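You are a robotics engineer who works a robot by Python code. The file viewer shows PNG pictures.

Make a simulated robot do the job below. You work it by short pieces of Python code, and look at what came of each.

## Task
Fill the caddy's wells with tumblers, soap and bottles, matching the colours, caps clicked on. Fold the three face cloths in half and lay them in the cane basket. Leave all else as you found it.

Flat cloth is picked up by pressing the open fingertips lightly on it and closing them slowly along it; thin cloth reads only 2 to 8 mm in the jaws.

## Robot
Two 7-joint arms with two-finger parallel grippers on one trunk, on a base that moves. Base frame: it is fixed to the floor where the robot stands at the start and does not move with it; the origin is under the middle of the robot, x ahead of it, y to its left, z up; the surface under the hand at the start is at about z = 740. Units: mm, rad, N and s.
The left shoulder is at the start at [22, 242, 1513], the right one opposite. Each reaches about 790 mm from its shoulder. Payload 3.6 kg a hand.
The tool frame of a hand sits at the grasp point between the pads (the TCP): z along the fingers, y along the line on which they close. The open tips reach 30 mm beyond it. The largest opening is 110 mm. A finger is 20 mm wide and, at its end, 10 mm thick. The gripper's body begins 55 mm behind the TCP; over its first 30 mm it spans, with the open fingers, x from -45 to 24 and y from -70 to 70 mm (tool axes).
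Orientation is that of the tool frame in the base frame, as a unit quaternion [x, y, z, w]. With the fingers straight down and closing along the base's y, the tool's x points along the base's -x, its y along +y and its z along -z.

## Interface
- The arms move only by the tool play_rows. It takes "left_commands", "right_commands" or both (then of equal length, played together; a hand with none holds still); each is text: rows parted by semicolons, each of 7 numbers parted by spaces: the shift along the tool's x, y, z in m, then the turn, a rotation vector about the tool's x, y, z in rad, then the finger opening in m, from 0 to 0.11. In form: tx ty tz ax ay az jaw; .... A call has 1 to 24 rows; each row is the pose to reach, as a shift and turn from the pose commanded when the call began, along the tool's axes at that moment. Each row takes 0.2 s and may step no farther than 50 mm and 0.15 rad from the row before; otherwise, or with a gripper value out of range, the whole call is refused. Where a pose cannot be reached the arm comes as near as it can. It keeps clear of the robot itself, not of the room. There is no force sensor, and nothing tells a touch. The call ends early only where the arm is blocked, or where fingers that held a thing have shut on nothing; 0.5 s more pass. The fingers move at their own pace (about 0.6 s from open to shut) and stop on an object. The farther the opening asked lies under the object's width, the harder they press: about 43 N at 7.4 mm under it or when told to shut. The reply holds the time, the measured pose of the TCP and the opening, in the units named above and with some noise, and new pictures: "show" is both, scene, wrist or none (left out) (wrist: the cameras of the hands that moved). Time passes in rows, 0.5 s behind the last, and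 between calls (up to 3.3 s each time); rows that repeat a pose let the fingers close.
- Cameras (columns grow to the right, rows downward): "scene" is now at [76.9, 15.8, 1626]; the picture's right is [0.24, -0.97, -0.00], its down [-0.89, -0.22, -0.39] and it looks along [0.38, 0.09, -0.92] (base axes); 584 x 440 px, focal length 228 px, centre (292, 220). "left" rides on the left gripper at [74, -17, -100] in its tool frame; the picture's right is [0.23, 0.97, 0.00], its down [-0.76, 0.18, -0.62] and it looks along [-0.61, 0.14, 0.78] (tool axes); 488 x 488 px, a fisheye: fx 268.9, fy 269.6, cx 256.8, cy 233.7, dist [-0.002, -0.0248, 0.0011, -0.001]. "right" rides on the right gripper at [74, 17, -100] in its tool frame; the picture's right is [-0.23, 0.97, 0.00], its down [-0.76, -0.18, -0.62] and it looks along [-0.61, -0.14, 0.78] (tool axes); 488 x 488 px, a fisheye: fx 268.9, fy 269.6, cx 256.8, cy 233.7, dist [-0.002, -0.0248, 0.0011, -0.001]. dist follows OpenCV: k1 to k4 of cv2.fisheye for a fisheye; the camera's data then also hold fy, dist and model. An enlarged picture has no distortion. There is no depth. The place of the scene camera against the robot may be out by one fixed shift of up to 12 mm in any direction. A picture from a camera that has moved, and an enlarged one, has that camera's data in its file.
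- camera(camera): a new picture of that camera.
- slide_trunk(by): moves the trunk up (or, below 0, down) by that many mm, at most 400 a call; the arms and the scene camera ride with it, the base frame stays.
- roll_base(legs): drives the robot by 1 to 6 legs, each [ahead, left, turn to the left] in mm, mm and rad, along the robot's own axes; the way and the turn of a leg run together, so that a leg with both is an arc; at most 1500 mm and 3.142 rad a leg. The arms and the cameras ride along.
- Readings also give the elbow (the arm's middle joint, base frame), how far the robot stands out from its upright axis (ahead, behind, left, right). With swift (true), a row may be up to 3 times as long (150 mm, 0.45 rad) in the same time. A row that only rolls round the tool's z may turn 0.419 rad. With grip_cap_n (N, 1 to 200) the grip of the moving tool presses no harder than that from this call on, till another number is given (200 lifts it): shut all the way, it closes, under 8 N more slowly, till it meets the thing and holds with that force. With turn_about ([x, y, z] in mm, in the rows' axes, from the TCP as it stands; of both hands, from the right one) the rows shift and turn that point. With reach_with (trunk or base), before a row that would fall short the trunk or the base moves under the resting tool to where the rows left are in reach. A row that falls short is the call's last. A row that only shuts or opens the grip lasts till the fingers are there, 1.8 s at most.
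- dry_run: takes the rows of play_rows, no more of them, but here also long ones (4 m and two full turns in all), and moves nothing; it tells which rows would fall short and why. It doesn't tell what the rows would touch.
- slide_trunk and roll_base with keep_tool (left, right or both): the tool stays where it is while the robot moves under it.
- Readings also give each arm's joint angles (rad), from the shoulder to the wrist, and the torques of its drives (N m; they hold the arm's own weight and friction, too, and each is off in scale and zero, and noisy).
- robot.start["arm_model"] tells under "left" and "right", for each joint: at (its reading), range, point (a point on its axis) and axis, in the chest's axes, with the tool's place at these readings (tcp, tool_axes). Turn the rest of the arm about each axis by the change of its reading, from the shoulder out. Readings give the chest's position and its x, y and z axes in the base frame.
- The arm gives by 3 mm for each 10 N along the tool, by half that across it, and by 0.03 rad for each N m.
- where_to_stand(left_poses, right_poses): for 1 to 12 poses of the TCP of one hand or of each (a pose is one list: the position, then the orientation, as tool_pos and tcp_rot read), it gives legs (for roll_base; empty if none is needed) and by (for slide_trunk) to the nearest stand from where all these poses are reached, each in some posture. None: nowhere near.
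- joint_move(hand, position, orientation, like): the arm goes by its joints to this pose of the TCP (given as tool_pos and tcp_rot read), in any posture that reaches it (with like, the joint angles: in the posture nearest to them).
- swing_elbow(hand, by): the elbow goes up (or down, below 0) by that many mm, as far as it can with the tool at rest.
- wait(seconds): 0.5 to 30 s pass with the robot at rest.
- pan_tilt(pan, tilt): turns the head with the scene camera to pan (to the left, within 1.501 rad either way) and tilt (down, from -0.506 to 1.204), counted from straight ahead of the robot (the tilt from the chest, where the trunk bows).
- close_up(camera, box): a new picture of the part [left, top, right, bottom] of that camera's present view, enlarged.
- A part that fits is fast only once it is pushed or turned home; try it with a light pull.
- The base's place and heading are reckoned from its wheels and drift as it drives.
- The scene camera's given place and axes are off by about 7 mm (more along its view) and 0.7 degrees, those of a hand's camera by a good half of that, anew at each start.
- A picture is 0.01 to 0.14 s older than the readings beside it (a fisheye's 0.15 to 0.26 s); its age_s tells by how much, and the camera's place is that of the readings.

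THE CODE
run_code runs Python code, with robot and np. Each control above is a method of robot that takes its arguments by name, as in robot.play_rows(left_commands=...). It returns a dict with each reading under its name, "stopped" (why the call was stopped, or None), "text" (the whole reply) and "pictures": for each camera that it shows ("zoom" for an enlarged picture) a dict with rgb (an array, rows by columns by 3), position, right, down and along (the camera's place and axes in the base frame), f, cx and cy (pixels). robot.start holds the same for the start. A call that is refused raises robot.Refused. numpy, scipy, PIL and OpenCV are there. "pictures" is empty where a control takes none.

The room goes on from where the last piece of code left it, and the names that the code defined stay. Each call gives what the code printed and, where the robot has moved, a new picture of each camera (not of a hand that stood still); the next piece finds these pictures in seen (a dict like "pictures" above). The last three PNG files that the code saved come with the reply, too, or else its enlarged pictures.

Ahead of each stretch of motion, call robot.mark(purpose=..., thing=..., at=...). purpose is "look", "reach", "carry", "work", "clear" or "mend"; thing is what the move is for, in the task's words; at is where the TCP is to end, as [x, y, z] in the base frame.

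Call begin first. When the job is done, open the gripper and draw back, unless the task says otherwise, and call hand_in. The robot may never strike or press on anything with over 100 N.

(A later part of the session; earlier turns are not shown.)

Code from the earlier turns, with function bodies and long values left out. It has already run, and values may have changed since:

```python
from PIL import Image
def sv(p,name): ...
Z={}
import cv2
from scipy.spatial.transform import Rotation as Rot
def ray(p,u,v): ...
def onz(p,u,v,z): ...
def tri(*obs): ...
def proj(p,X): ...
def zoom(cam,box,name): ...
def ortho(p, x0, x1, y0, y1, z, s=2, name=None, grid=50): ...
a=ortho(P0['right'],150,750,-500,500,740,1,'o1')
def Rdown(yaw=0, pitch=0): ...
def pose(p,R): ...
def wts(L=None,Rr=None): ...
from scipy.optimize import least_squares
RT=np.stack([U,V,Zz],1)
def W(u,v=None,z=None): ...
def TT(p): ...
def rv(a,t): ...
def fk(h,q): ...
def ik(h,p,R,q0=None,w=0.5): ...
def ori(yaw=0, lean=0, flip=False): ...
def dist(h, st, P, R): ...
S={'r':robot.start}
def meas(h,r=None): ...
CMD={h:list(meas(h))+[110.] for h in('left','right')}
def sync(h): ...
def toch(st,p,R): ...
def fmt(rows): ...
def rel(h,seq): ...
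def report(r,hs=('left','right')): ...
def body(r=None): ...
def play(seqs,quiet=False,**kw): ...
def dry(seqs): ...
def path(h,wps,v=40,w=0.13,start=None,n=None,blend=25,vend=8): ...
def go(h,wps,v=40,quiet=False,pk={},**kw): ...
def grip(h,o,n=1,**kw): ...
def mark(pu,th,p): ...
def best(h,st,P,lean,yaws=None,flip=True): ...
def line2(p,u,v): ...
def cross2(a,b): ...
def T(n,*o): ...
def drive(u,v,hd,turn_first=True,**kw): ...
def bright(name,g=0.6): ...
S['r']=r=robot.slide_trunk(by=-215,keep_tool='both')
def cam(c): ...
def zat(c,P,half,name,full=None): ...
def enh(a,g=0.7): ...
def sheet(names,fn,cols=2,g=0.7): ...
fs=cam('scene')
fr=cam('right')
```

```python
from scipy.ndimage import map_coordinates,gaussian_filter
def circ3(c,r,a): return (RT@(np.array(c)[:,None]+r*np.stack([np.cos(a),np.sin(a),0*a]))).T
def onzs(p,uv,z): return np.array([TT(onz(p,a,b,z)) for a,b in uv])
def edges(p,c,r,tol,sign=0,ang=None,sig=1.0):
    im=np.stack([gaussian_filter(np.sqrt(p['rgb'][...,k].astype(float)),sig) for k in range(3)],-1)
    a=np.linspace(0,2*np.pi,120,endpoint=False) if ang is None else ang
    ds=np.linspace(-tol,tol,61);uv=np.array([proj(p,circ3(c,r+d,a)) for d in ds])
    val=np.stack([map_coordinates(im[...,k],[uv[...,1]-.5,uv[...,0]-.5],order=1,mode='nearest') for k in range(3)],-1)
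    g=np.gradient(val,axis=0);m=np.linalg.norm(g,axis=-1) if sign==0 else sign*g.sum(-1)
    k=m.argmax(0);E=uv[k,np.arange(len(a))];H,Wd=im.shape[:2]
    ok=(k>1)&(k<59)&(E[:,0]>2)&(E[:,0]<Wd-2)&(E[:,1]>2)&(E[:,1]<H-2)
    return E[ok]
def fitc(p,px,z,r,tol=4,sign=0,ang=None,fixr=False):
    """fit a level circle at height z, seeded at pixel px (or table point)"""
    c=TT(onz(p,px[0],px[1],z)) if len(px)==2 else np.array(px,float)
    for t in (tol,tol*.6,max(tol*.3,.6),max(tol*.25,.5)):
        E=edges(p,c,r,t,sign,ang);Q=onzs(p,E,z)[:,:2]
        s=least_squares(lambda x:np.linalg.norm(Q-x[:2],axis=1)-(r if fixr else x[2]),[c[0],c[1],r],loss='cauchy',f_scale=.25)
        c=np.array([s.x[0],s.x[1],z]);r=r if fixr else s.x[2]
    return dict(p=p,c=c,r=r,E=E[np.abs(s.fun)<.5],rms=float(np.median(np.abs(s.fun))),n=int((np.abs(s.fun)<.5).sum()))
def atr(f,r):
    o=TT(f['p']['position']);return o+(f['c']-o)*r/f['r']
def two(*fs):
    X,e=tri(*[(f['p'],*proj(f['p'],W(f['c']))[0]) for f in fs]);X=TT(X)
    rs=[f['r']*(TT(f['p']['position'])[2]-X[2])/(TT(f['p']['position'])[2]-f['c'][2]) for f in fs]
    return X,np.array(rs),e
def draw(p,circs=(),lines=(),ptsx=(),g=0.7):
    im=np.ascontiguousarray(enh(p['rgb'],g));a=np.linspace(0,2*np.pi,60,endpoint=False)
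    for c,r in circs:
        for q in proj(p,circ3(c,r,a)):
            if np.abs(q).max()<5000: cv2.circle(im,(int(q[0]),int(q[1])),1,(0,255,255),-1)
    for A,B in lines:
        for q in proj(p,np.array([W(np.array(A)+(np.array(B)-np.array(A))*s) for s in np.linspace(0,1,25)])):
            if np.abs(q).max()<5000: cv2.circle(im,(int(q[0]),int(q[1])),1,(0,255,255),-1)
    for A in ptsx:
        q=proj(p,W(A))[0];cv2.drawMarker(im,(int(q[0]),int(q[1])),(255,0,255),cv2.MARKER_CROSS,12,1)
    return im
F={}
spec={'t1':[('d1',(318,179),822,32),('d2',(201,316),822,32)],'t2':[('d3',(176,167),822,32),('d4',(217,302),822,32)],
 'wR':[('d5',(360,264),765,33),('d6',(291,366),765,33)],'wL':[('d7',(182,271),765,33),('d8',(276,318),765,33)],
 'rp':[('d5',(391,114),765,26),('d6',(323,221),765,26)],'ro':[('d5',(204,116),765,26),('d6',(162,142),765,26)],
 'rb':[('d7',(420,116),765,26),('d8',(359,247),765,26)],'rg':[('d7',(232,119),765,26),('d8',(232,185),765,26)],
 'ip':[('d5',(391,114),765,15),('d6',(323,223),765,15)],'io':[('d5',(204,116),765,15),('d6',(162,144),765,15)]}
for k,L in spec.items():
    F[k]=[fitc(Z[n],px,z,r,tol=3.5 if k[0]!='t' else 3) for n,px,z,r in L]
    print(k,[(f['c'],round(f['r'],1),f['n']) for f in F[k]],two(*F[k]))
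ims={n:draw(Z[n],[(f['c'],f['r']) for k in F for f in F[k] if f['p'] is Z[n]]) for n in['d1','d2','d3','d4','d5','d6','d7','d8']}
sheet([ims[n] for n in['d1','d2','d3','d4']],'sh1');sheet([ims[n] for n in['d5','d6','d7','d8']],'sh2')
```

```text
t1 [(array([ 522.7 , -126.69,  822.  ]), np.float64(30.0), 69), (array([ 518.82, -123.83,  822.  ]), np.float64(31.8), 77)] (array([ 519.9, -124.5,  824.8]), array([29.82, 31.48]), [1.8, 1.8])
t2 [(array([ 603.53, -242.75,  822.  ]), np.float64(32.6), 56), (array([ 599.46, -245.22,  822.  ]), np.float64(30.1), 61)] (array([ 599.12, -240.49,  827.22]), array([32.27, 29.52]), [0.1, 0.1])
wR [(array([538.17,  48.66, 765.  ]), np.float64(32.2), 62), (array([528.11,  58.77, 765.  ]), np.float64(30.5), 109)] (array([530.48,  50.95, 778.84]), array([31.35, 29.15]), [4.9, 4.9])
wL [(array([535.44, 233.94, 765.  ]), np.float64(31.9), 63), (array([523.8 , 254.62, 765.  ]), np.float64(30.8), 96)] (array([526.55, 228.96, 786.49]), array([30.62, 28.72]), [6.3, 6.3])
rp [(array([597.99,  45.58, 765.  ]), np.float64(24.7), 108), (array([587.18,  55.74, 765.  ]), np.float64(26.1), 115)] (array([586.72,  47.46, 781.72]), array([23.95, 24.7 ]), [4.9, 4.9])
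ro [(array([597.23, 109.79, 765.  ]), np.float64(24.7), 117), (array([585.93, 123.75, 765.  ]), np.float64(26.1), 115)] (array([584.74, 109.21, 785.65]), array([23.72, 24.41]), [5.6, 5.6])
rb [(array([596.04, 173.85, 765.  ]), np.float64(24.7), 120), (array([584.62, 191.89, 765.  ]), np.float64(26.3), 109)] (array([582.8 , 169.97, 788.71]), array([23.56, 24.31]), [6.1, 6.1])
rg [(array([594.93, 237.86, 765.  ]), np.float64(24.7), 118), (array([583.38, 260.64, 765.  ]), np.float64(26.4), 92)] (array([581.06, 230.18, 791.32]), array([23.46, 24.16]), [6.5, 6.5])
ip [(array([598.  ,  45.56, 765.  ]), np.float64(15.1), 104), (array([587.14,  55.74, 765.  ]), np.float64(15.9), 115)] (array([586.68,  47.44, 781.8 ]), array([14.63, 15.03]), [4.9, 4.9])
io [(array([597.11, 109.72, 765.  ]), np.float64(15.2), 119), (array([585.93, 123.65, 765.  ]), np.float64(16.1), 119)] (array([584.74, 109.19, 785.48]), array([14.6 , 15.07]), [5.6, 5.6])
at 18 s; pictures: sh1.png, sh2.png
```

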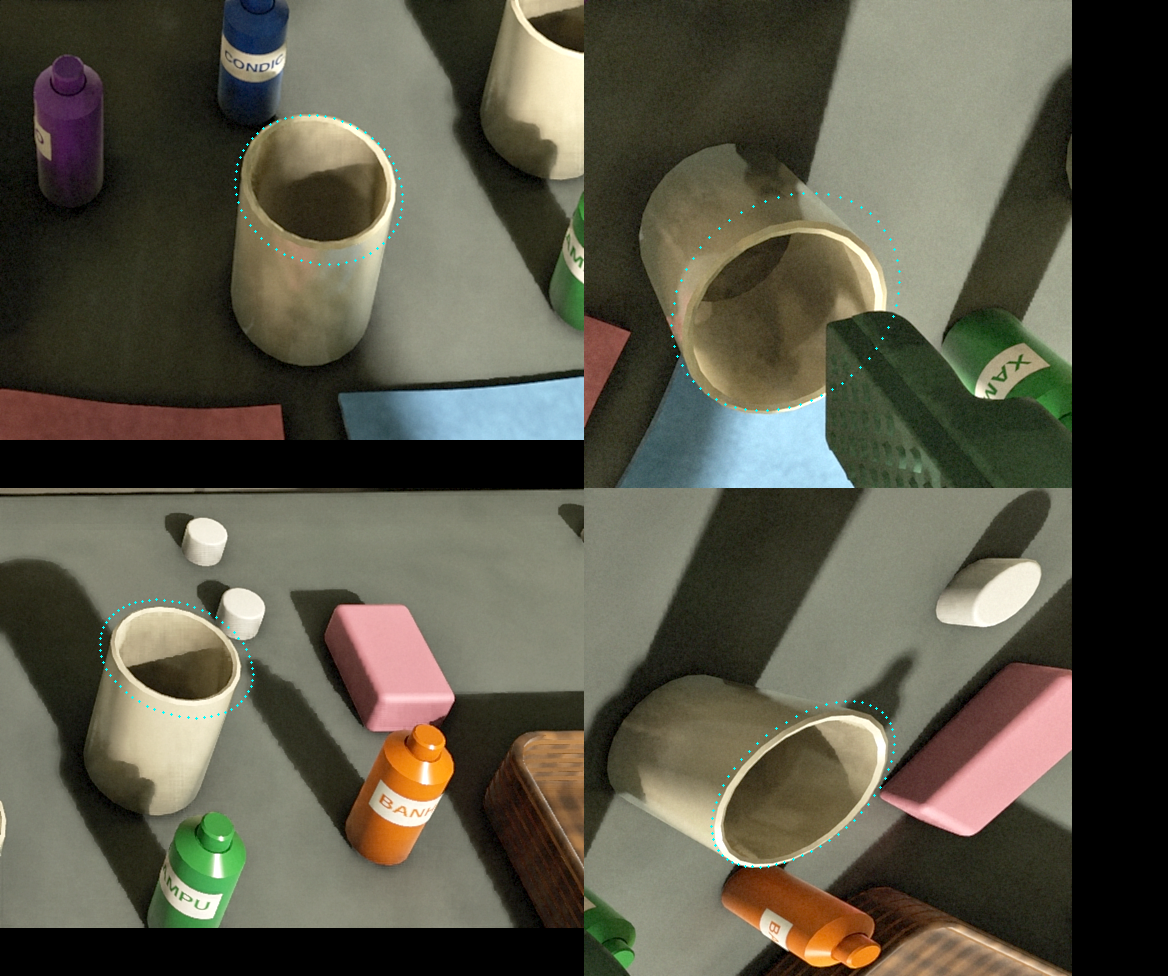

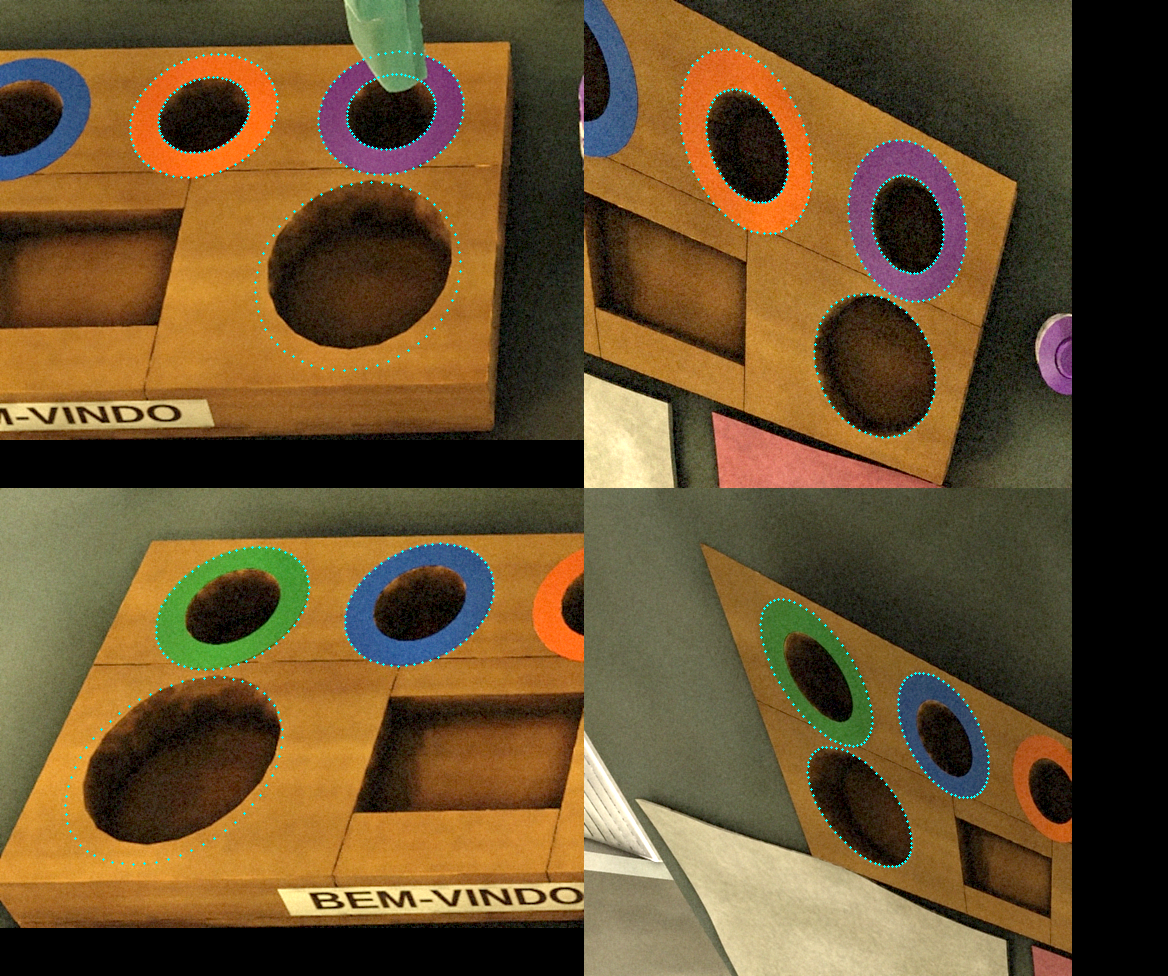

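```python
spec={'t1':[('d1',(318,179),822,27.5),('d2',(201,316),822,28)],'t2':[('d3',(176,167),822,27.5),('d4',(217,302),822,28)],
 'wR':[('d5',(360,264),765,29),('d6',(291,366),765,30.5)],'wL':[('d7',(182,271),765,29),('d8',(276,318),765,30.5)]}
for k,L in spec.items():
    F[k]=[fitc(Z[n],px,z,r,tol=1.5) for n,px,z,r in L]
    print(k,[(f['c'],round(f['r'],1),f['n']) for f in F[k]],two(*F[k]))
ims={n:draw(Z[n],[(f['c'],f['r']) for k in F for f in F[k] if f['p'] is Z[n]]) for n in['d1','d2','d3','d4']}
sheet([ims[n] for n in['d1','d2','d3','d4']],'sh1')
def tool2(h,X):
    p,R=meas(h);return TT(p+R@np.array(X,float))
out=[]
for s,b in((1,[320,140,420,240]),(-1,[85,185,185,285])):
    p=zoom('right',b,'f%d'%s)
    L=[(tool2('right',(x,s*55,30)),tool2('right',(x,s*55,-30))) for x in(-10,10)]+[(tool2('right',(-10,s*55,30)),tool2('right',(10,s*55,30)))]+[(tool2('right',(10,s*55,30)),tool2('right',(10,s*65,30)))]
    out.append(draw(p,lines=L,g=.5))
sheet(out,'sh2')
```

```text
t1 [(array([ 525.82, -126.85,  822.  ]), np.float64(27.7), 103), (array([ 516.91, -125.49,  822.  ]), np.float64(27.3), 96)] (array([ 519.39, -123.66,  830.3 ]), array([27.2 , 26.44]), [1.9, 1.9])
t2 [(array([ 604.3 , -242.84,  822.  ]), np.float64(27.5), 100), (array([ 598.51, -245.92,  822.  ]), np.float64(28.6), 79)] (array([ 598.15, -239.62,  829.12]), array([27.07, 27.76]), [0.3, 0.3])
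wR [(array([541.75,  48.62, 765.  ]), np.float64(29.0), 118), (array([528.11,  58.75, 765.  ]), np.float64(30.5), 108)] (array([531.23,  50.04, 783.35]), array([27.96, 28.7 ]), [4.9, 4.9])
wL [(array([538.79, 232.88, 765.  ]), np.float64(29.0), 113), (array([524.45, 255.11, 765.  ]), np.float64(30.8), 64)] (array([527.75, 226.18, 790.1 ]), array([27.6 , 28.31]), [6.5, 6.5])
at 18 s; pictures: f1.png, f-1.png, sh2.png
```

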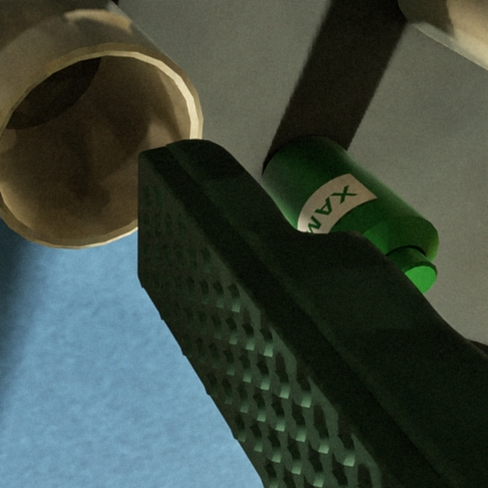

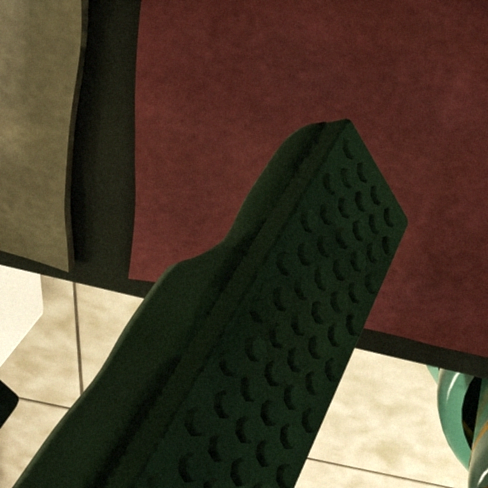

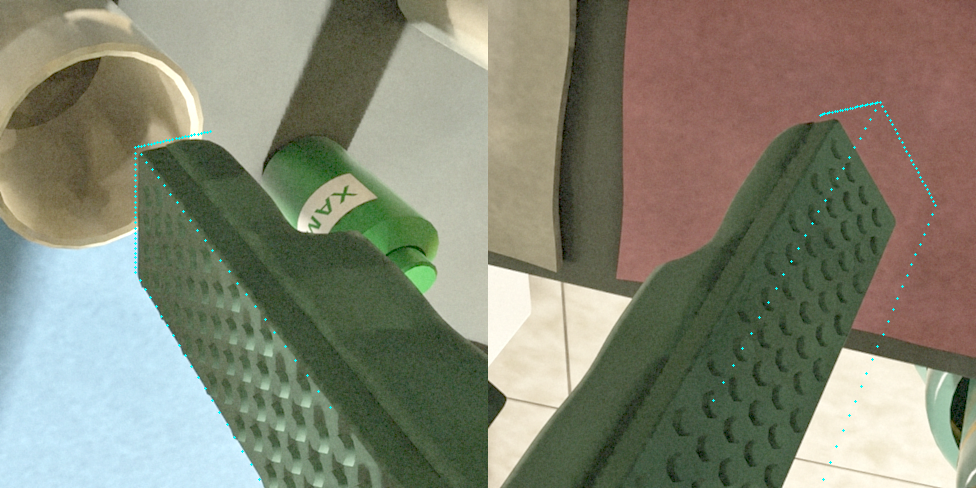

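```python
def corrected(p,x,Rtool):
    q=dict(p);dR=Rot.from_rotvec(Rtool@np.array(x[3:6])).as_matrix()
    q['position']=np.array(p['position'])+Rtool@np.array(x[:3])
    for k in('right','down','along'): q[k]=dR@np.array(p[k])
    return q
pt,Rt=meas('right')
obs=[('f1',(10,55,30),(139,153)),('f1',(-10,55,30),(139,277)),('f-1',(10,-55,30),(347,120)),('f-1',(-10,-55,30),(408,222))]
lin=[('f1',(-10,55),(263,488)),('f-1',(-10,-55),(293,488))]
def res(x):
    o=[]
    for n,X,uv in obs: o+=list((proj(corrected(Z[n],x,Rt),pt+Rt@np.array(X))[0]-uv)/2)
    for n,X,uv in lin:
        a,b=proj(corrected(Z[n],x,Rt),[pt+Rt@np.array([*X,30]),pt+Rt@np.array([*X,0])]);d=(b-a)/np.linalg.norm(b-a);e=np.array(uv)-a;o.append((d[0]*e[1]-d[1]*e[0])/2)
    return np.r_[o,x[:3]/5,x[3:]/0.005]
s=least_squares(res,np.zeros(6));print(s.x[:3],s.x[3:]*1000,s.fun)
print(Rt.T@(Z['f1']['position']-pt))
XC={'right':s.x.copy()}
for k in('rp','ro','rb','rg','wR','t1'):
    f=F[k][1];q=corrected(f['p'],s.x,Rt);Q=onzs(q,f['E'],770 if k[0]!='t' else 822)[:,:2]
    t=least_squares(lambda x:np.linalg.norm(Q-x[:2],axis=1)-x[2],[*Q.mean(0),25]);print(k,t.x)
```

```text
[-3.71  1.87  9.2 ] [-3.63 -2.15  1.93] [-0.19 -1.97 -0.26  2.38 -0.07 -1.77  0.79  1.43 -0.22  0.08 -0.74  0.37  1.84 -0.73 -0.43  0.39]
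[  73.45   17.37 -101.15]
rp [585.1   48.01  24.89]
ro [584.02 112.78  24.89]
rb [582.9  177.54  24.99]
rg [581.83 242.76  25.07]
wR [528.76  51.    29.06]
t1 [ 516.96 -125.97   26.42]
at 18 s; pictures: none, as the robot has not moved
```

```python
CAX={}
def camM(p): return np.stack([p['right'],p['down'],p['along']],1)
CAX['right']=Rt.T@camM(Z['f1'])
RAW={}
def fix(p,h):
    if h not in XC: return p
    raw=p.get('raw',p);q=corrected(raw,XC[h],camM(raw)@CAX[h].T);q['raw']=raw;q['hand']=h;return q
def zoom(c,box,name):
    p=fix(robot.close_up(camera=c,box=[float(b) for b in box])['pictures']['zoom'],c);Z[name]=p;return p
def cam(c): return fix(robot.camera(camera=c)['pictures'][c],c)
for n in('d2','d4','d6','d8'): Z[n]=fix(Z[n],'right')
def fitpts(p,uv,z):
    Q=onzs(p,uv,z)[:,:2];return least_squares(lambda x:np.linalg.norm(Q-x[:2],axis=1)-x[2],[*Q.mean(0),20]).x
for z in(810,815,820,825,830):
    print(z,fitpts(Z['d2'],F['t1'][1]['E'],z),fitpts(Z['d4'],F['t2'][1]['E'],z),fitpts(Z['d1'],F['t1'][0]['E'],z),fitpts(Z['d3'],F['t2'][0]['E'],z))
for z in (735,740,745):
    print('base',z,fitpts(Z['d2'],[(58,250),(57,225),(66,197),(88,168),(120,149),(150,143),(180,147),(203,163)],z),fitpts(Z['d1'],[(232,295),(238,325),(260,352),(290,364),(320,362),(350,348),(370,320)],z))
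fr=cam('right');fs=cam('scene')
zat('right',(570,-40,790),35,'e1',fr);zat('right',(630,-120,790),45,'e2',fr)
zat('scene',(575,-35,780),45,'e3',fs);zat('scene',(630,-110,780),45,'e4',fs)
sheet(['e1','e2','e3','e4'],'sh1')
```

```text
810 [ 513.98 -131.67   27.7 ] [ 596.38 -254.29   29.06] [ 533.55 -128.82   28.39] [ 614.11 -247.81   28.22]
815 [ 515.22 -129.3    27.16] [ 596.03 -249.55   28.5 ] [ 530.32 -128.     28.1 ] [ 610.03 -245.74   27.92]
820 [ 516.46 -126.92   26.63] [ 595.67 -244.8    27.94] [ 527.08 -127.18   27.8 ] [ 605.95 -243.67   27.62]
825 [ 517.7  -124.55   26.09] [ 595.32 -240.06   27.37] [ 523.85 -126.36   27.5 ] [ 601.87 -241.6    27.33]
830 [ 518.94 -122.17   25.56] [ 594.97 -235.32   26.81] [ 520.61 -125.54   27.2 ] [ 597.79 -239.54   27.03]
base 735 [ 514.82 -128.14   28.64] [ 529.23 -127.41   27.84]
base 740 [ 515.77 -126.35   28.21] [ 526.48 -126.71   27.59]
base 745 [ 516.72 -124.56   27.78] [ 523.72 -126.02   27.33]
at 18 s; pictures: sh1.png
```

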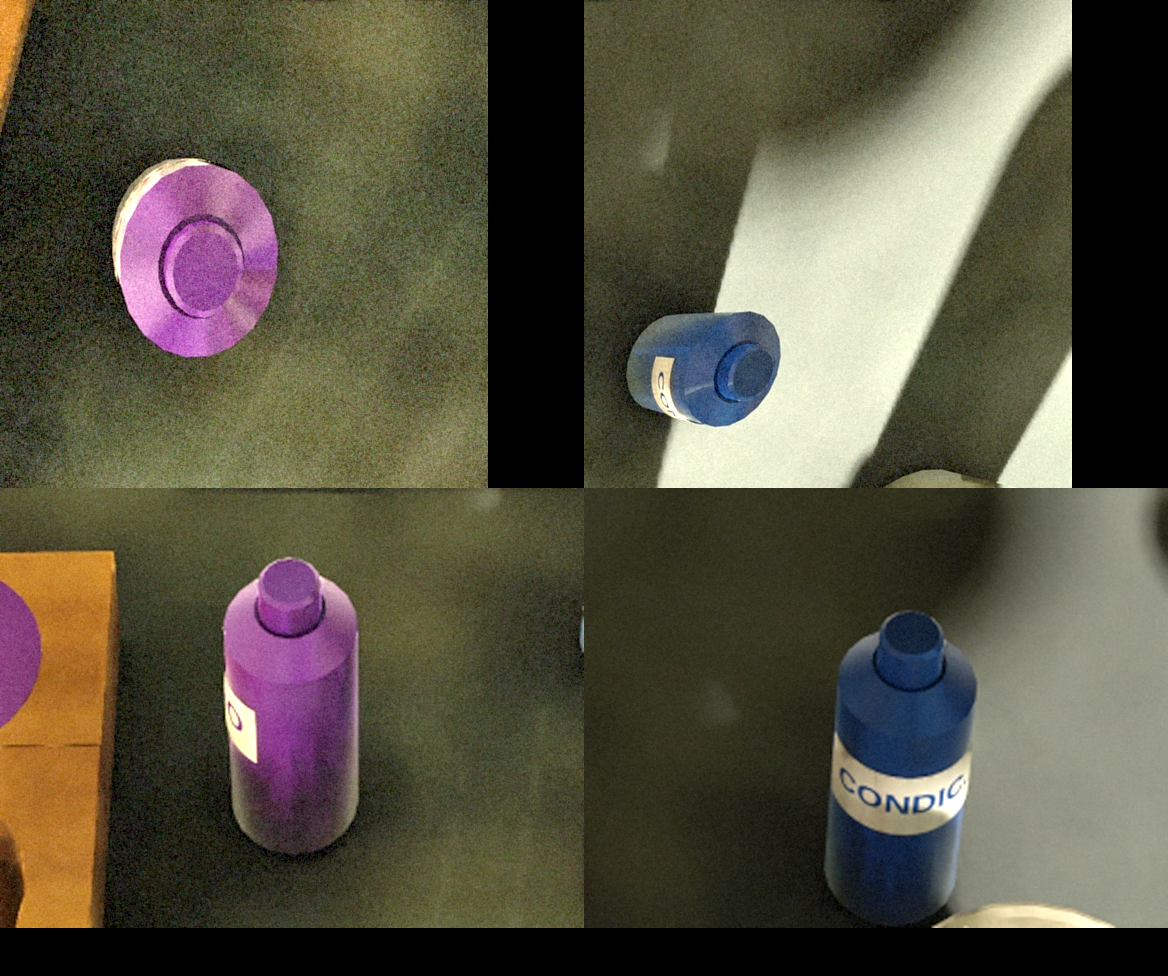

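```python
Rg=ori(0.6,0.35,True)
P=W(505,-134,880)
seq=path('right',[(P,Rg,80)],v=30,w=0.1)
dry({'right':seq+[(W(516,-127,812),Rg,80),(W(516,-127,860),Rg,80),(W(500,60,870),ori(.9,.35,True),80),(W(525,245,850),ori(1.05,.35,True),80),(W(525,245,815),ori(1.05,.35,True),80)]})
mark('reach','tumbler',W(516,-127,812))
play({'right':seq});body()
fr=cam('right');zat('right',(516,-127,800),55,'g1',fr);zat('right',(598,-245,800),55,'g2',fr)
a=fitc(Z['g1'],(516.5,-127,820),820,27,tol=2.0);print(a['c'],a['r'],a['n'])
b=fitc(Z['g2'],(596,-245,820),820,27.5,tol=2.0);print(b['c'],b['r'],b['n'])
sheet([draw(Z['g1'],[(a['c'],a['r'])]),draw(Z['g2'],[(b['c'],b['r'])])],'sh1')
```

```text
right hand would fall short: row 5, 6, 7, 8 (row 5: joint 4 at its end (1 is at the shoulder); short by 25.0 mm and 0.07 rad; another posture of the arm reaches the last pose; with reach_with the robot looks for a place from which the rows are in reach)
!! t: 19.7
left_tool_pos: [189.6, 226.6, 879.0]
left_tcp_rot: [-0.419, 0.908, 0.0, 0.006]
left_opening: 109.9
left_joint angles: [1.672, 0.637, -1.714, 2.396, 1.918, -1.803, 2.342]
left_joint torques: [12.59, -0.19, 5.53, 1.28, 0.04, -0.21, -0.02]
left_elbow: [-11.0, 434.0, 1096.9]
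right_tool_pos: [518.7, 7.6, 905.1]
right_tcp_rot: [0.909, 0.398, 0.117, -0.049]
right_opening: 83.2
right_joint angles: [1.274, 1.272, -1.206, 2.51, 1.744, -1.862, -1.307]
right_joint torques: [8.89, 2.64, 6.33, 0.96, 0.14, -0.18, 0.14]
right_elbow: [596.9, -295.0, 1081.0]
right hand out of reach, approached as far as the arm can: row 5 (row 5: joint 4 at its end (1 is at the shoulder); short by 25.0 mm and 0.07 rad)
right joints allow a turn about the tool's z of: [4.189, -1.745]
trunk travel left (down, up): [-244.0, 519.0]
robot x, y, heading: [64.0, -97.7, 0.864]
stands out: [440.0, 290.0, 470.0, 600.0]
chest position: [110.8, -45.3, 1132.0]
chest axes: [[0.637, 0.7441, -0.2016], [-0.7597, 0.6503, -0.0001], [0.1311, 0.1532, 0.9795]]
head pan, tilt: [-0.649, 0.649]
right uvz [ 508.  -105.3  905.1] err [ 3.  28.7 25.1] rot [-0.058, 0.077, 0.006] open 83.2 q [1.274, 1.272, -1.206, 2.51, 1.744, -1.862, -1.307] elb [ 519. -418. 1081.]
t 19.7 stopped None
Traceback (most recent call last):
  File "code28", line 6, in <module>
    play({'right':seq});body()
    ~~~~^^^^^^^^^^^^^^^
  File "code9", line 24, in play
    raise RuntimeError('stopped')
RuntimeError: stopped
at 20 s; pictures: scene, right
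```

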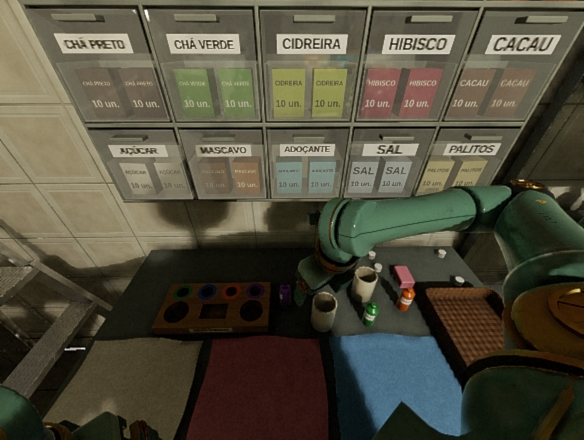

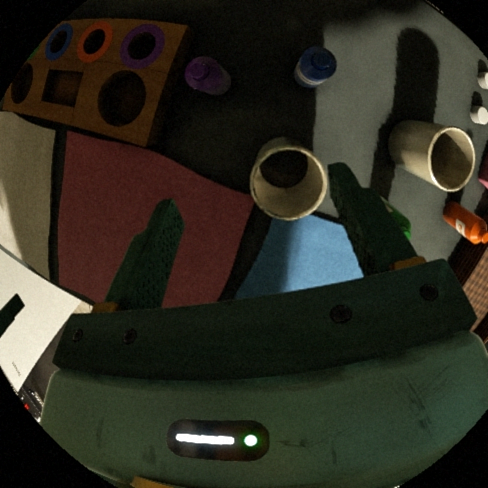

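```python
CMD['right'][2]=80.
def go(h,wps,v=40,quiet=False,pk={},check=True,**kw):
    seq=path(h,wps,v=v,**pk)
    if check: guard({h:seq})
    return play({h:seq},quiet=quiet,**kw)
def guard(seqs):
    n=max(len(s) for s in seqs.values());idx=np.unique(np.linspace(0,n-1,min(n,24)).round().astype(int))
    r=robot.dry_run(**{h+'_commands':fmt(rel(h,[s[min(i,len(s)-1)] for i in idx])) for h,s in seqs.items()})
    if 'every row is in reach' not in r['text']: raise RuntimeError(r['text'])
fr=cam('right');zat('right',(516,-127,800),45,'g1',fr);zat('right',(598,-245,800),55,'g2',fr);zat('right',(560,60,770),60,'g3',fr);zat('right',(560,200,770),60,'g4',fr)
a=fitc(Z['g1'],(516.5,-127,820),820,27,tol=2.5);print(a['c'],a['r'],a['n'])
b=fitc(Z['g2'],(596,-245,820),820,27.5,tol=2.5);print(b['c'],b['r'],b['n'])
c=fitc(Z['g3'],(585,48,770),770,25,tol=3);print(c['c'],c['r'],c['n'])
d=fitc(Z['g3'],(529,51,770),770,29,tol=3);print(d['c'],d['r'],d['n'])
sheet([draw(Z['g1'],[(a['c'],a['r'])]),draw(Z['g2'],[(b['c'],b['r'])]),draw(Z['g3'],[(c['c'],c['r']),(d['c'],d['r'])]),'g4'],'sh1')
G1=dict(t1=a,t2=b,rp=c,wR=d)
print(TT(fr['position']))
```

```text
[ 515.81 -126.84  820.  ] 26.774850695270587 90
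[ 598.32 -245.12  820.  ] 26.94376958842103 81
[587.18  48.96 770.  ] 24.971353266675944 104
[530.91  51.53 770.  ] 29.04132342325448 102
[ 555.21  -95.63 1011.46]
at 20 s; pictures: sh1.png
```

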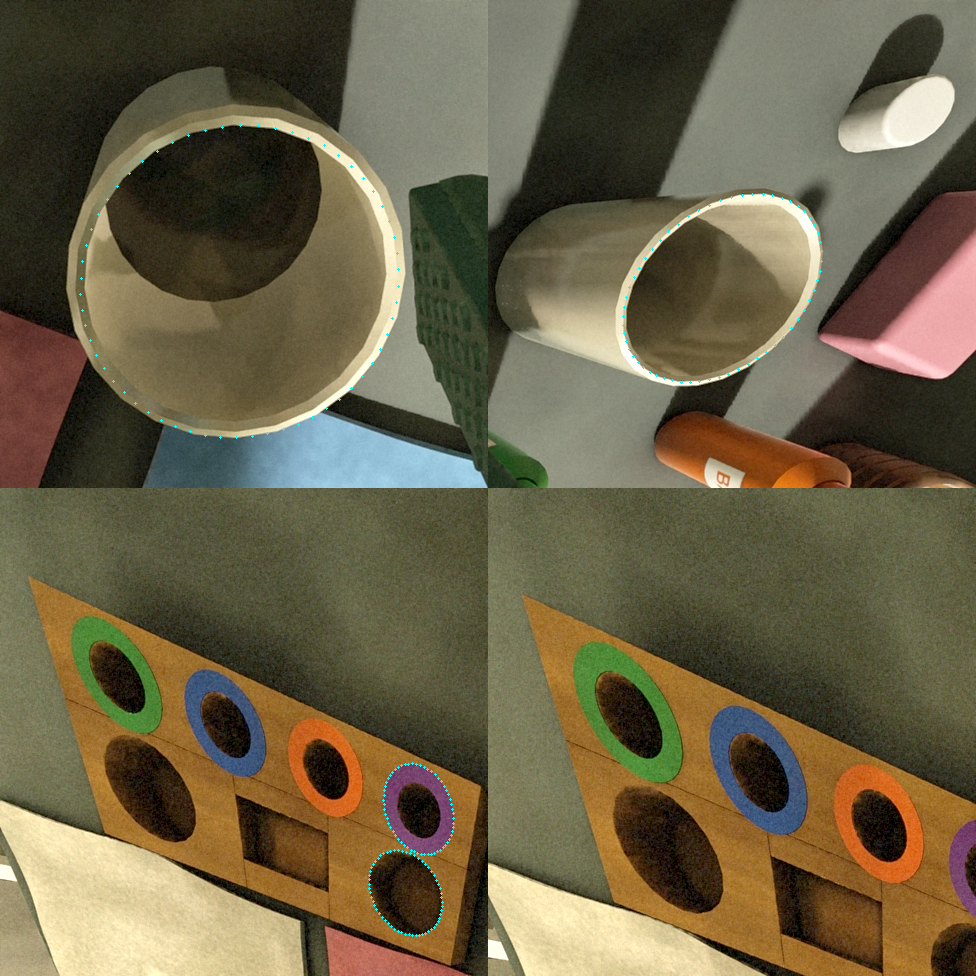

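```python
o=fitpts(Z['g1'],[(67,275),(405,255),(240,437),(235,104),(113,385),(365,378),(358,153),(112,165)],820)
i=fitpts(Z['g1'],[(84,275),(388,260),(240,125),(238,420),(125,180),(345,165)],820);print(o,i)
c=(o[:2]+i[:2])/2
Rg=ori(0.6,0.15,True)
mark('reach','tumbler',W(c[0],c[1],812))
go('right',[(W(c[0]-1,c[1]+1,862),Rg,80),(W(c[0],c[1],812),Rg,80,20)],v=28,w=.1) if False else go('right',[(W(c[0]-1,c[1]+1,862),Rg,80),(W(c[0],c[1],812),Rg,80,20)],v=28,pk=dict(blend=12))
zat('right',(c[0],c[1],810),50,'g5')
sheet([draw(Z['g5'],[((c[0],c[1],820),28),((c[0],c[1],820),25.4)])],'sh1',1)
```

```text
[ 517.07 -125.74   28.3 ] [ 517.11 -125.67   25.28]
right uvz [ 516.  -126.4  811.7] err [-1.1 -0.7 -0.3] rot [0.002, -0.0, -0.0] open 79.9 q [1.042, 1.274, -1.283, 2.344, 1.475, -1.616, -1.517] elb [ 507. -427. 1056.]
t 21.4 stopped None
at 21 s; pictures: scene, right, sh1.png
```

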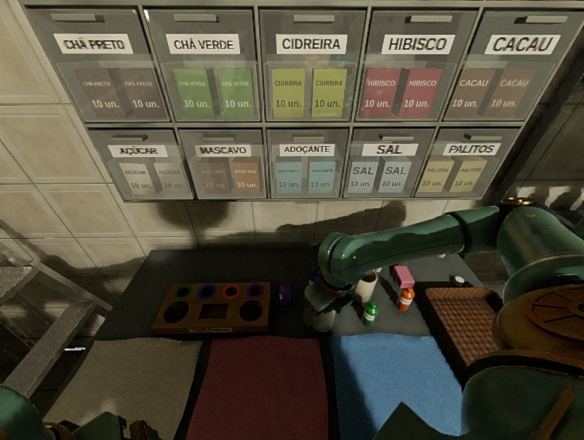

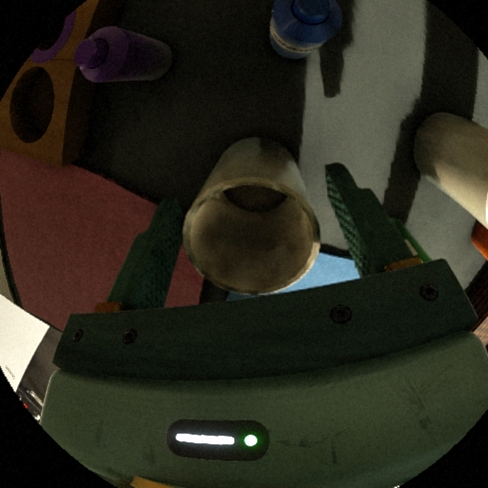

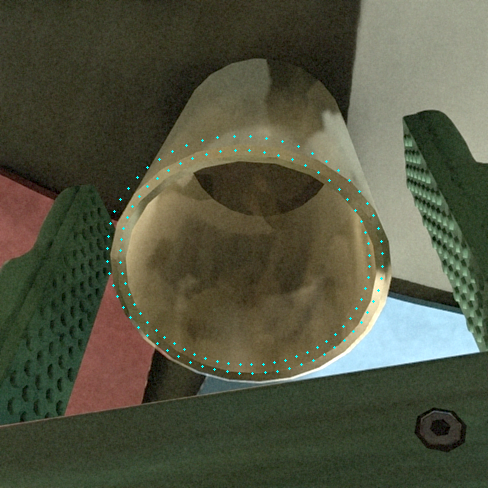

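```python
O1=[(67,275),(405,255),(240,437),(235,104),(113,385),(365,378),(358,153),(112,165)]
O5=[(115,262),(392,272),(255,382),(252,149),(160,352),(355,345),(350,187),(158,182)]
for z in(818,820,822,824): print(z,fitpts(Z['g1'],O1,z),fitpts(Z['g5'],O5,z))
grip('right',0,grip_cap_n=20)
zat('right',(517,-126,800),50,'g6');sheet(['g5','g6'],'sh1')
```

```text
818 [ 516.67 -126.06   28.6 ] [ 513.89 -128.41   28.79]
820 [ 517.07 -125.74   28.3 ] [ 515.13 -128.05   28.18]
822 [ 517.47 -125.43   28.01] [ 516.36 -127.69   27.58]
824 [ 517.86 -125.11   27.71] [ 517.6  -127.33   26.97]
right uvz [ 515.9 -126.   812.3] err [-1.1 -0.3  0.3] rot [0.0, 0.002, -0.0] open 53.8 q [1.044, 1.272, -1.283, 2.344, 1.482, -1.621, -1.515] elb [ 507. -427. 1056.]
t 23.9 stopped None
at 24 s; pictures: scene, right, sh1.png
```

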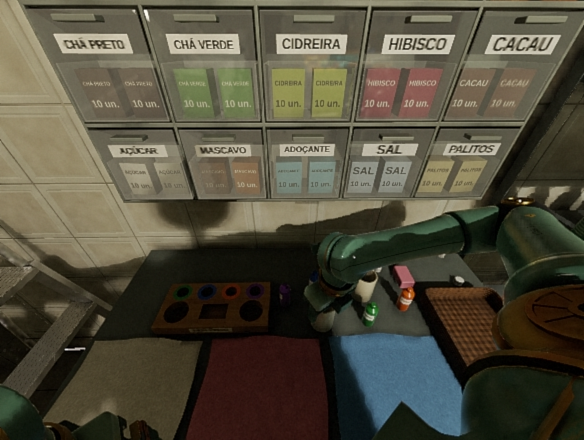

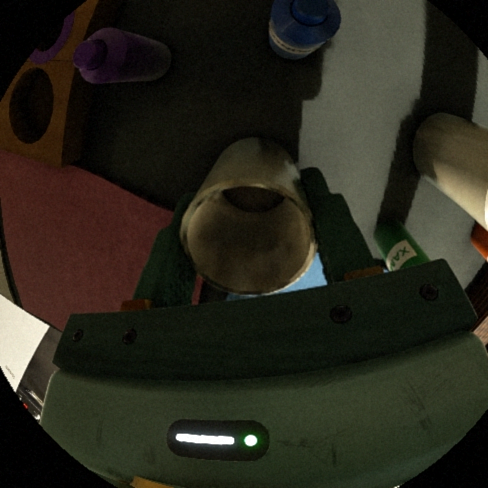

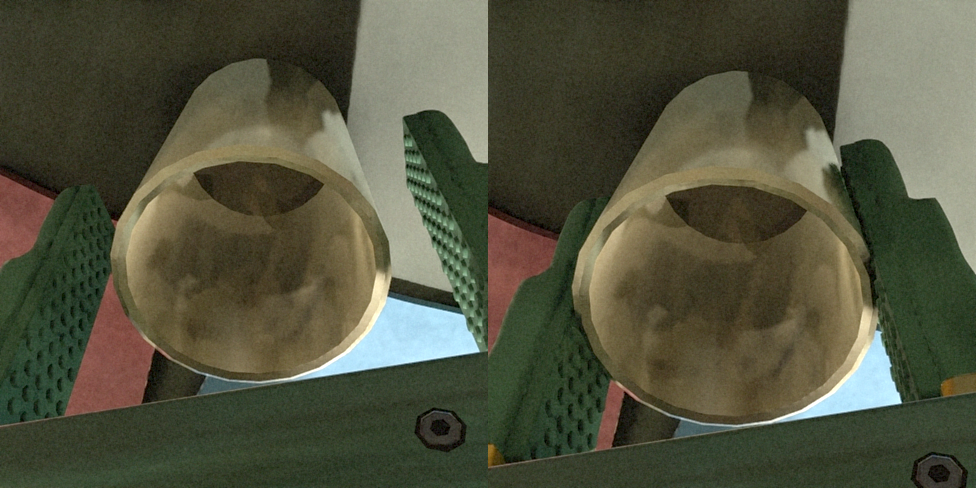

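```python
O6=[(86,287),(390,299),(240,424),(243,168),(135,385),(350,387),(345,208),(135,203)]
def intool(h,P):
    p,R=meas(h);return R.T@(W(P)-p)
for z in (819,820,821):
    a=fitpts(Z['g6'],O6,z);print(z,a,intool('right',(a[0],a[1],z)))
for z in(738,740,742): print('foot',z,fitpts(Z['g6'],[(187,112),(205,90),(228,76),(252,71),(278,76),(302,89),(322,112)],z))
a=fitpts(Z['g6'],O6,820.5);HELD=intool('right',(a[0],a[1],820.5));print(HELD)
R1=ori(1.0,0.15,True)
mark('carry','tumbler',W(526,245,817))
go('right',[(W(512,-122,868),None,0,25),(W(500,-30,872),ori(.75,.15,True),0),(W(502,195,868),R1,0)],v=45)
fr=cam('right');zat('right',(526,245,770),45,'h1',fr);zat('right',(582,210,770),70,'h2',fr)
d=fitc(Z['h1'],(526,245,770),770,29,tol=5);print(d['c'],d['r'],d['n'])
e=fitc(Z['h2'],(582,243,770),770,25,tol=4);print(e['c'],e['r'],e['n'])
f=fitc(Z['h2'],(583,178,770),770,25,tol=4);print(f['c'],f['r'],f['n'])
sheet([draw(Z['h1'],[(d['c'],d['r'])]),draw(Z['h2'],[(e['c'],e['r']),(f['c'],f['r'])])],'sh1')
G2=dict(wL=d,rg=e,rb=f)
```

```text
819 [ 513.62 -126.61   28.79] [-1.25 -0.82 -6.96]
820 [ 514.24 -126.44   28.48] [-0.5  -0.61 -7.86]
821 [ 514.87 -126.27   28.18] [ 0.26 -0.4  -8.76]
foot 738 [ 520.   -124.55   23.15]
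foot 740 [ 520.6  -124.39   22.89]
foot 742 [ 521.2  -124.23   22.63]
[-0.12 -0.5  -8.31]
right uvz [501.5 195.  869.2] err [-0.5 -0.   1.2] rot [-0.002, 0.007, -0.004] open 53.8 q [1.405, 0.246, -1.276, 1.47, 1.74, -1.976, -1.712] elb [ 521. -115. 1025.]
t 26.6 stopped None
[526.28 244.13 770.  ] 29.139409291968743 54
[583.22 239.7  770.  ] 24.75105825390336 120
[584.16 175.44 770.  ] 24.613990056942356 119
at 27 s; pictures: scene, right, sh1.png
```

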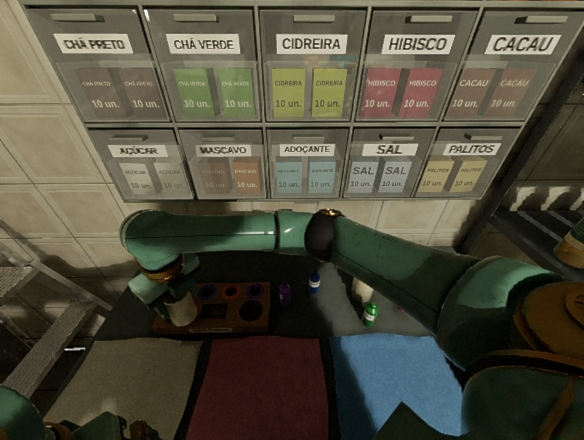

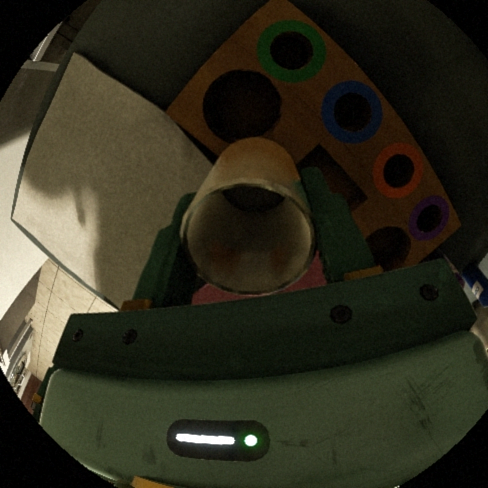

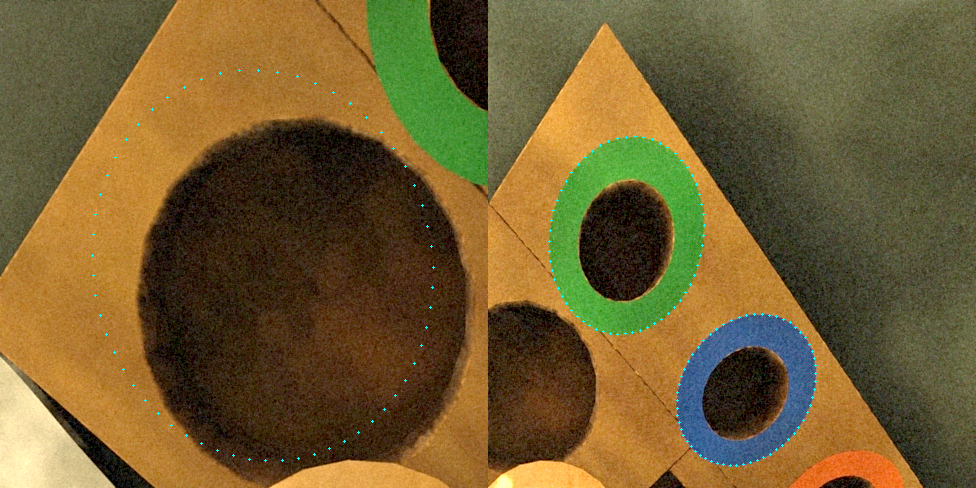

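```python
RR=24.9
print(atr(e,RR),atr(f,RR));zc=(atr(e,RR)[2]+atr(f,RR)[2])/2
d=fitc(Z['h1'],(303,305),zc,28.8,tol=2,sign=1);print(d['c'],d['r'],d['n']);G2['wL']=d
zat('right',tool2('right',(0,0,15)),48,'h3')
pt,Rt=meas('right');top=TT(pt+Rt@HELD);print(top)
sheet([draw(Z['h1'],[(d['c'],d['r'])]),draw(Z['h3'],[(top,28),(top-[0,0,80],28)])],'sh1')
```

```text
[583.43 239.76 768.8 ] [584.58 174.8  767.67]
[526.55 235.32 768.23] 28.836743207365114 96
[500.44 194.15 877.41]
at 27 s; pictures: sh1.png
```

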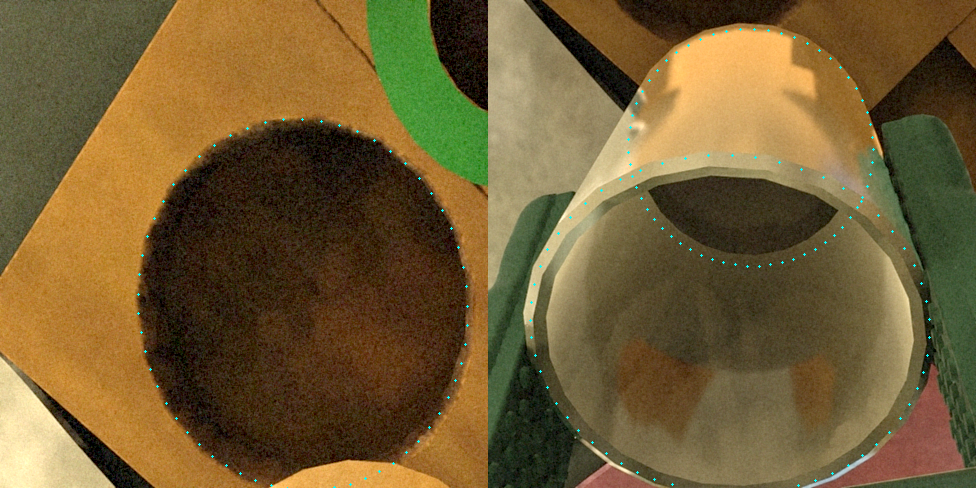

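```python
def tcp_for(P,R,held): return W(P)-R@held
zc=768.2
tgt=tcp_for((526.3,235.0,zc+5+80.5),R1,HELD)
go('right',[(tgt+W(-6,-10,12),R1,0),(tgt,R1,0)],v=25)
def footcheck(h,held,L,r,wc,wr,half=42):
    pt,Rt=meas(h);top=TT(pt+Rt@held);foot=top-[0,0,L];print('foot',foot)
    zat(h,(wc[0],wc[1],wc[2]),half,'k1');zat('scene',(wc[0]+10,wc[1]-3,wc[2]),half,'k2')
    sheet([draw(Z['k1'],[(foot,r),(wc,wr)]),'k2'],'sh1');return foot
footcheck('right',HELD,80.5,28,d['c'],29);
```

```text
right uvz [527.7 235.1 846.4] err [ 0.2 -0.8  0.9] rot [0.002, 0.002, -0.006] open 53.8 q [1.393, 0.106, -1.243, 1.157, 1.62, -1.866, -1.934] elb [ 497.  -78. 1021.]
t 27.8 stopped None
foot [526.53 234.19 774.1 ]
at 28 s; pictures: scene, right, sh1.png
```

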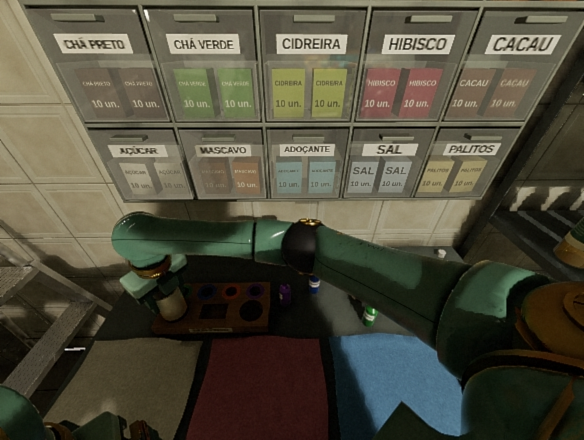

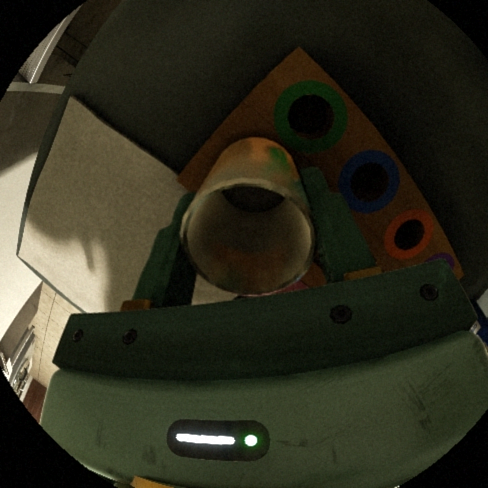

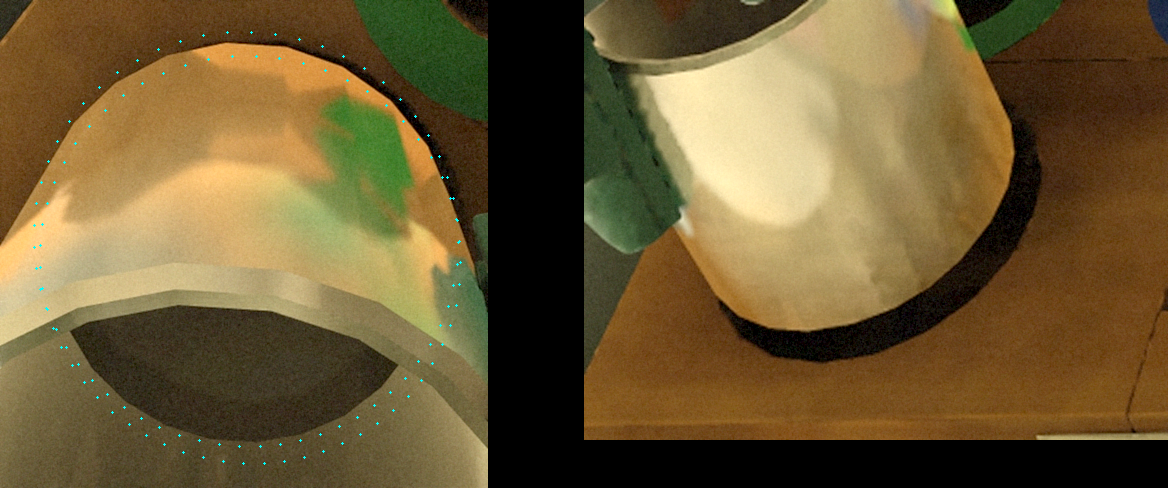

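```python
def fitr(p,uv,z,r):
    Q=onzs(p,uv,z)[:,:2];best=None
    for a in np.arange(0,6.28,1.0):
        s=least_squares(lambda x:np.linalg.norm(Q-x,axis=1)-r,Q.mean(0)+r*.7*np.array([np.cos(a),np.sin(a)]))
        if best is None or s.cost<best.cost: best=s
    return best.x,round(float(np.sqrt(2*best.cost/len(Q))),2)
fr=cam('right');zat('right',(582,210,770),70,'h2',fr)
e=fitc(Z['h2'],(583,240,768.2),768.2,25,tol=3);f=fitc(Z['h2'],(584.5,175,768.2),768.2,25,tol=3);print(e['c'],e['r'],f['c'],f['r'],G2['rg']['c'],G2['rb']['c'])
footH=[(75,122),(118,82),(168,56),(227,43),(287,47),(342,66),(392,101),(430,146)]
wellH=[(290,41),(345,57),(400,95),(440,143),(462,195)]
footS=[(135,296),(160,317),(195,328),(232,330),(275,322),(320,303),(365,270),(400,228),(420,190),(429,155)]
wellS=[(138,310),(155,335),(190,354),(235,361),(285,354),(335,333),(385,297),(425,252),(450,205),(457,170),(450,135)]
print('well hand',fitr(Z['k1'],wellH,768.2,29.3));ws=fitpts(Z['k2'],wellS,768.2);print('well scene',ws)
for hh in(2,4,6,8):
    print(hh,'hand',fitr(Z['k1'],footH,768.2+hh,28),'scene',fitr(Z['k2'],footS,768.2+hh,28/1.02),fitpts(Z['k2'],footS,768.2+hh))
```

```text
[582.67 238.24 768.2 ] 24.976473962790887 [583.8  173.62 768.2 ] 24.923802939489367 [583.22 239.7  770.  ] [584.16 175.44 770.  ]
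well hand (array([526.68, 233.81]), 0.05)
well scene [537.56 231.7   29.23]
2 hand (array([526.8 , 235.45]), 0.21) scene (array([540.43, 235.72]), 0.19) [540.36 235.67  27.38]
4 hand (array([527.05, 235.61]), 0.16) scene (array([539.32, 234.68]), 0.2) [539.14 234.56  27.28]
6 hand (array([527.3 , 235.77]), 0.1) scene (array([538.22, 233.65]), 0.21) [537.92 233.45  27.17]
8 hand (array([527.55, 235.93]), 0.05) scene (array([537.11, 232.61]), 0.23) [536.7  232.34  27.06]
at 28 s; pictures: 110_zoom.png
```

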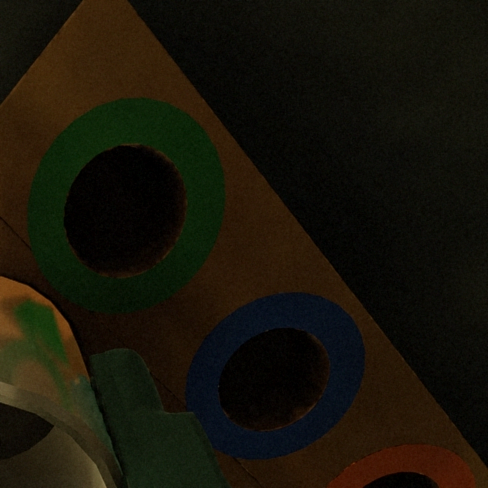

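```python
p=CMD['right'][0]+W(-0.6,-2.0,0)
seq=[(p+[0,0,dz],R1,0) for dz in(-1,-2.5,-6,-11,-17,-23,-28,-31)]
guard({'right':seq});r=play({'right':seq});print(r['right_joint torques'])
zat('right',(526,235,768),42,'k1');zat('scene',(536,232,780),55,'k2');sheet(['k1','k2'],'sh1')
```

```text
right uvz [527.3 233.7 820.3] err [ 0.4 -0.1  5.8] rot [0.003, 0.0, -0.007] open 53.8 q [1.349, 0.098, -1.251, 1.124, 1.553, -1.801, -1.981] elb [ 491.  -79. 1008.]
t 29.5 stopped None
[14.29, -3.07, 4.49, 2.43, 0.31, 0.44, 0.12]
at 30 s; pictures: scene, right, sh1.png
```

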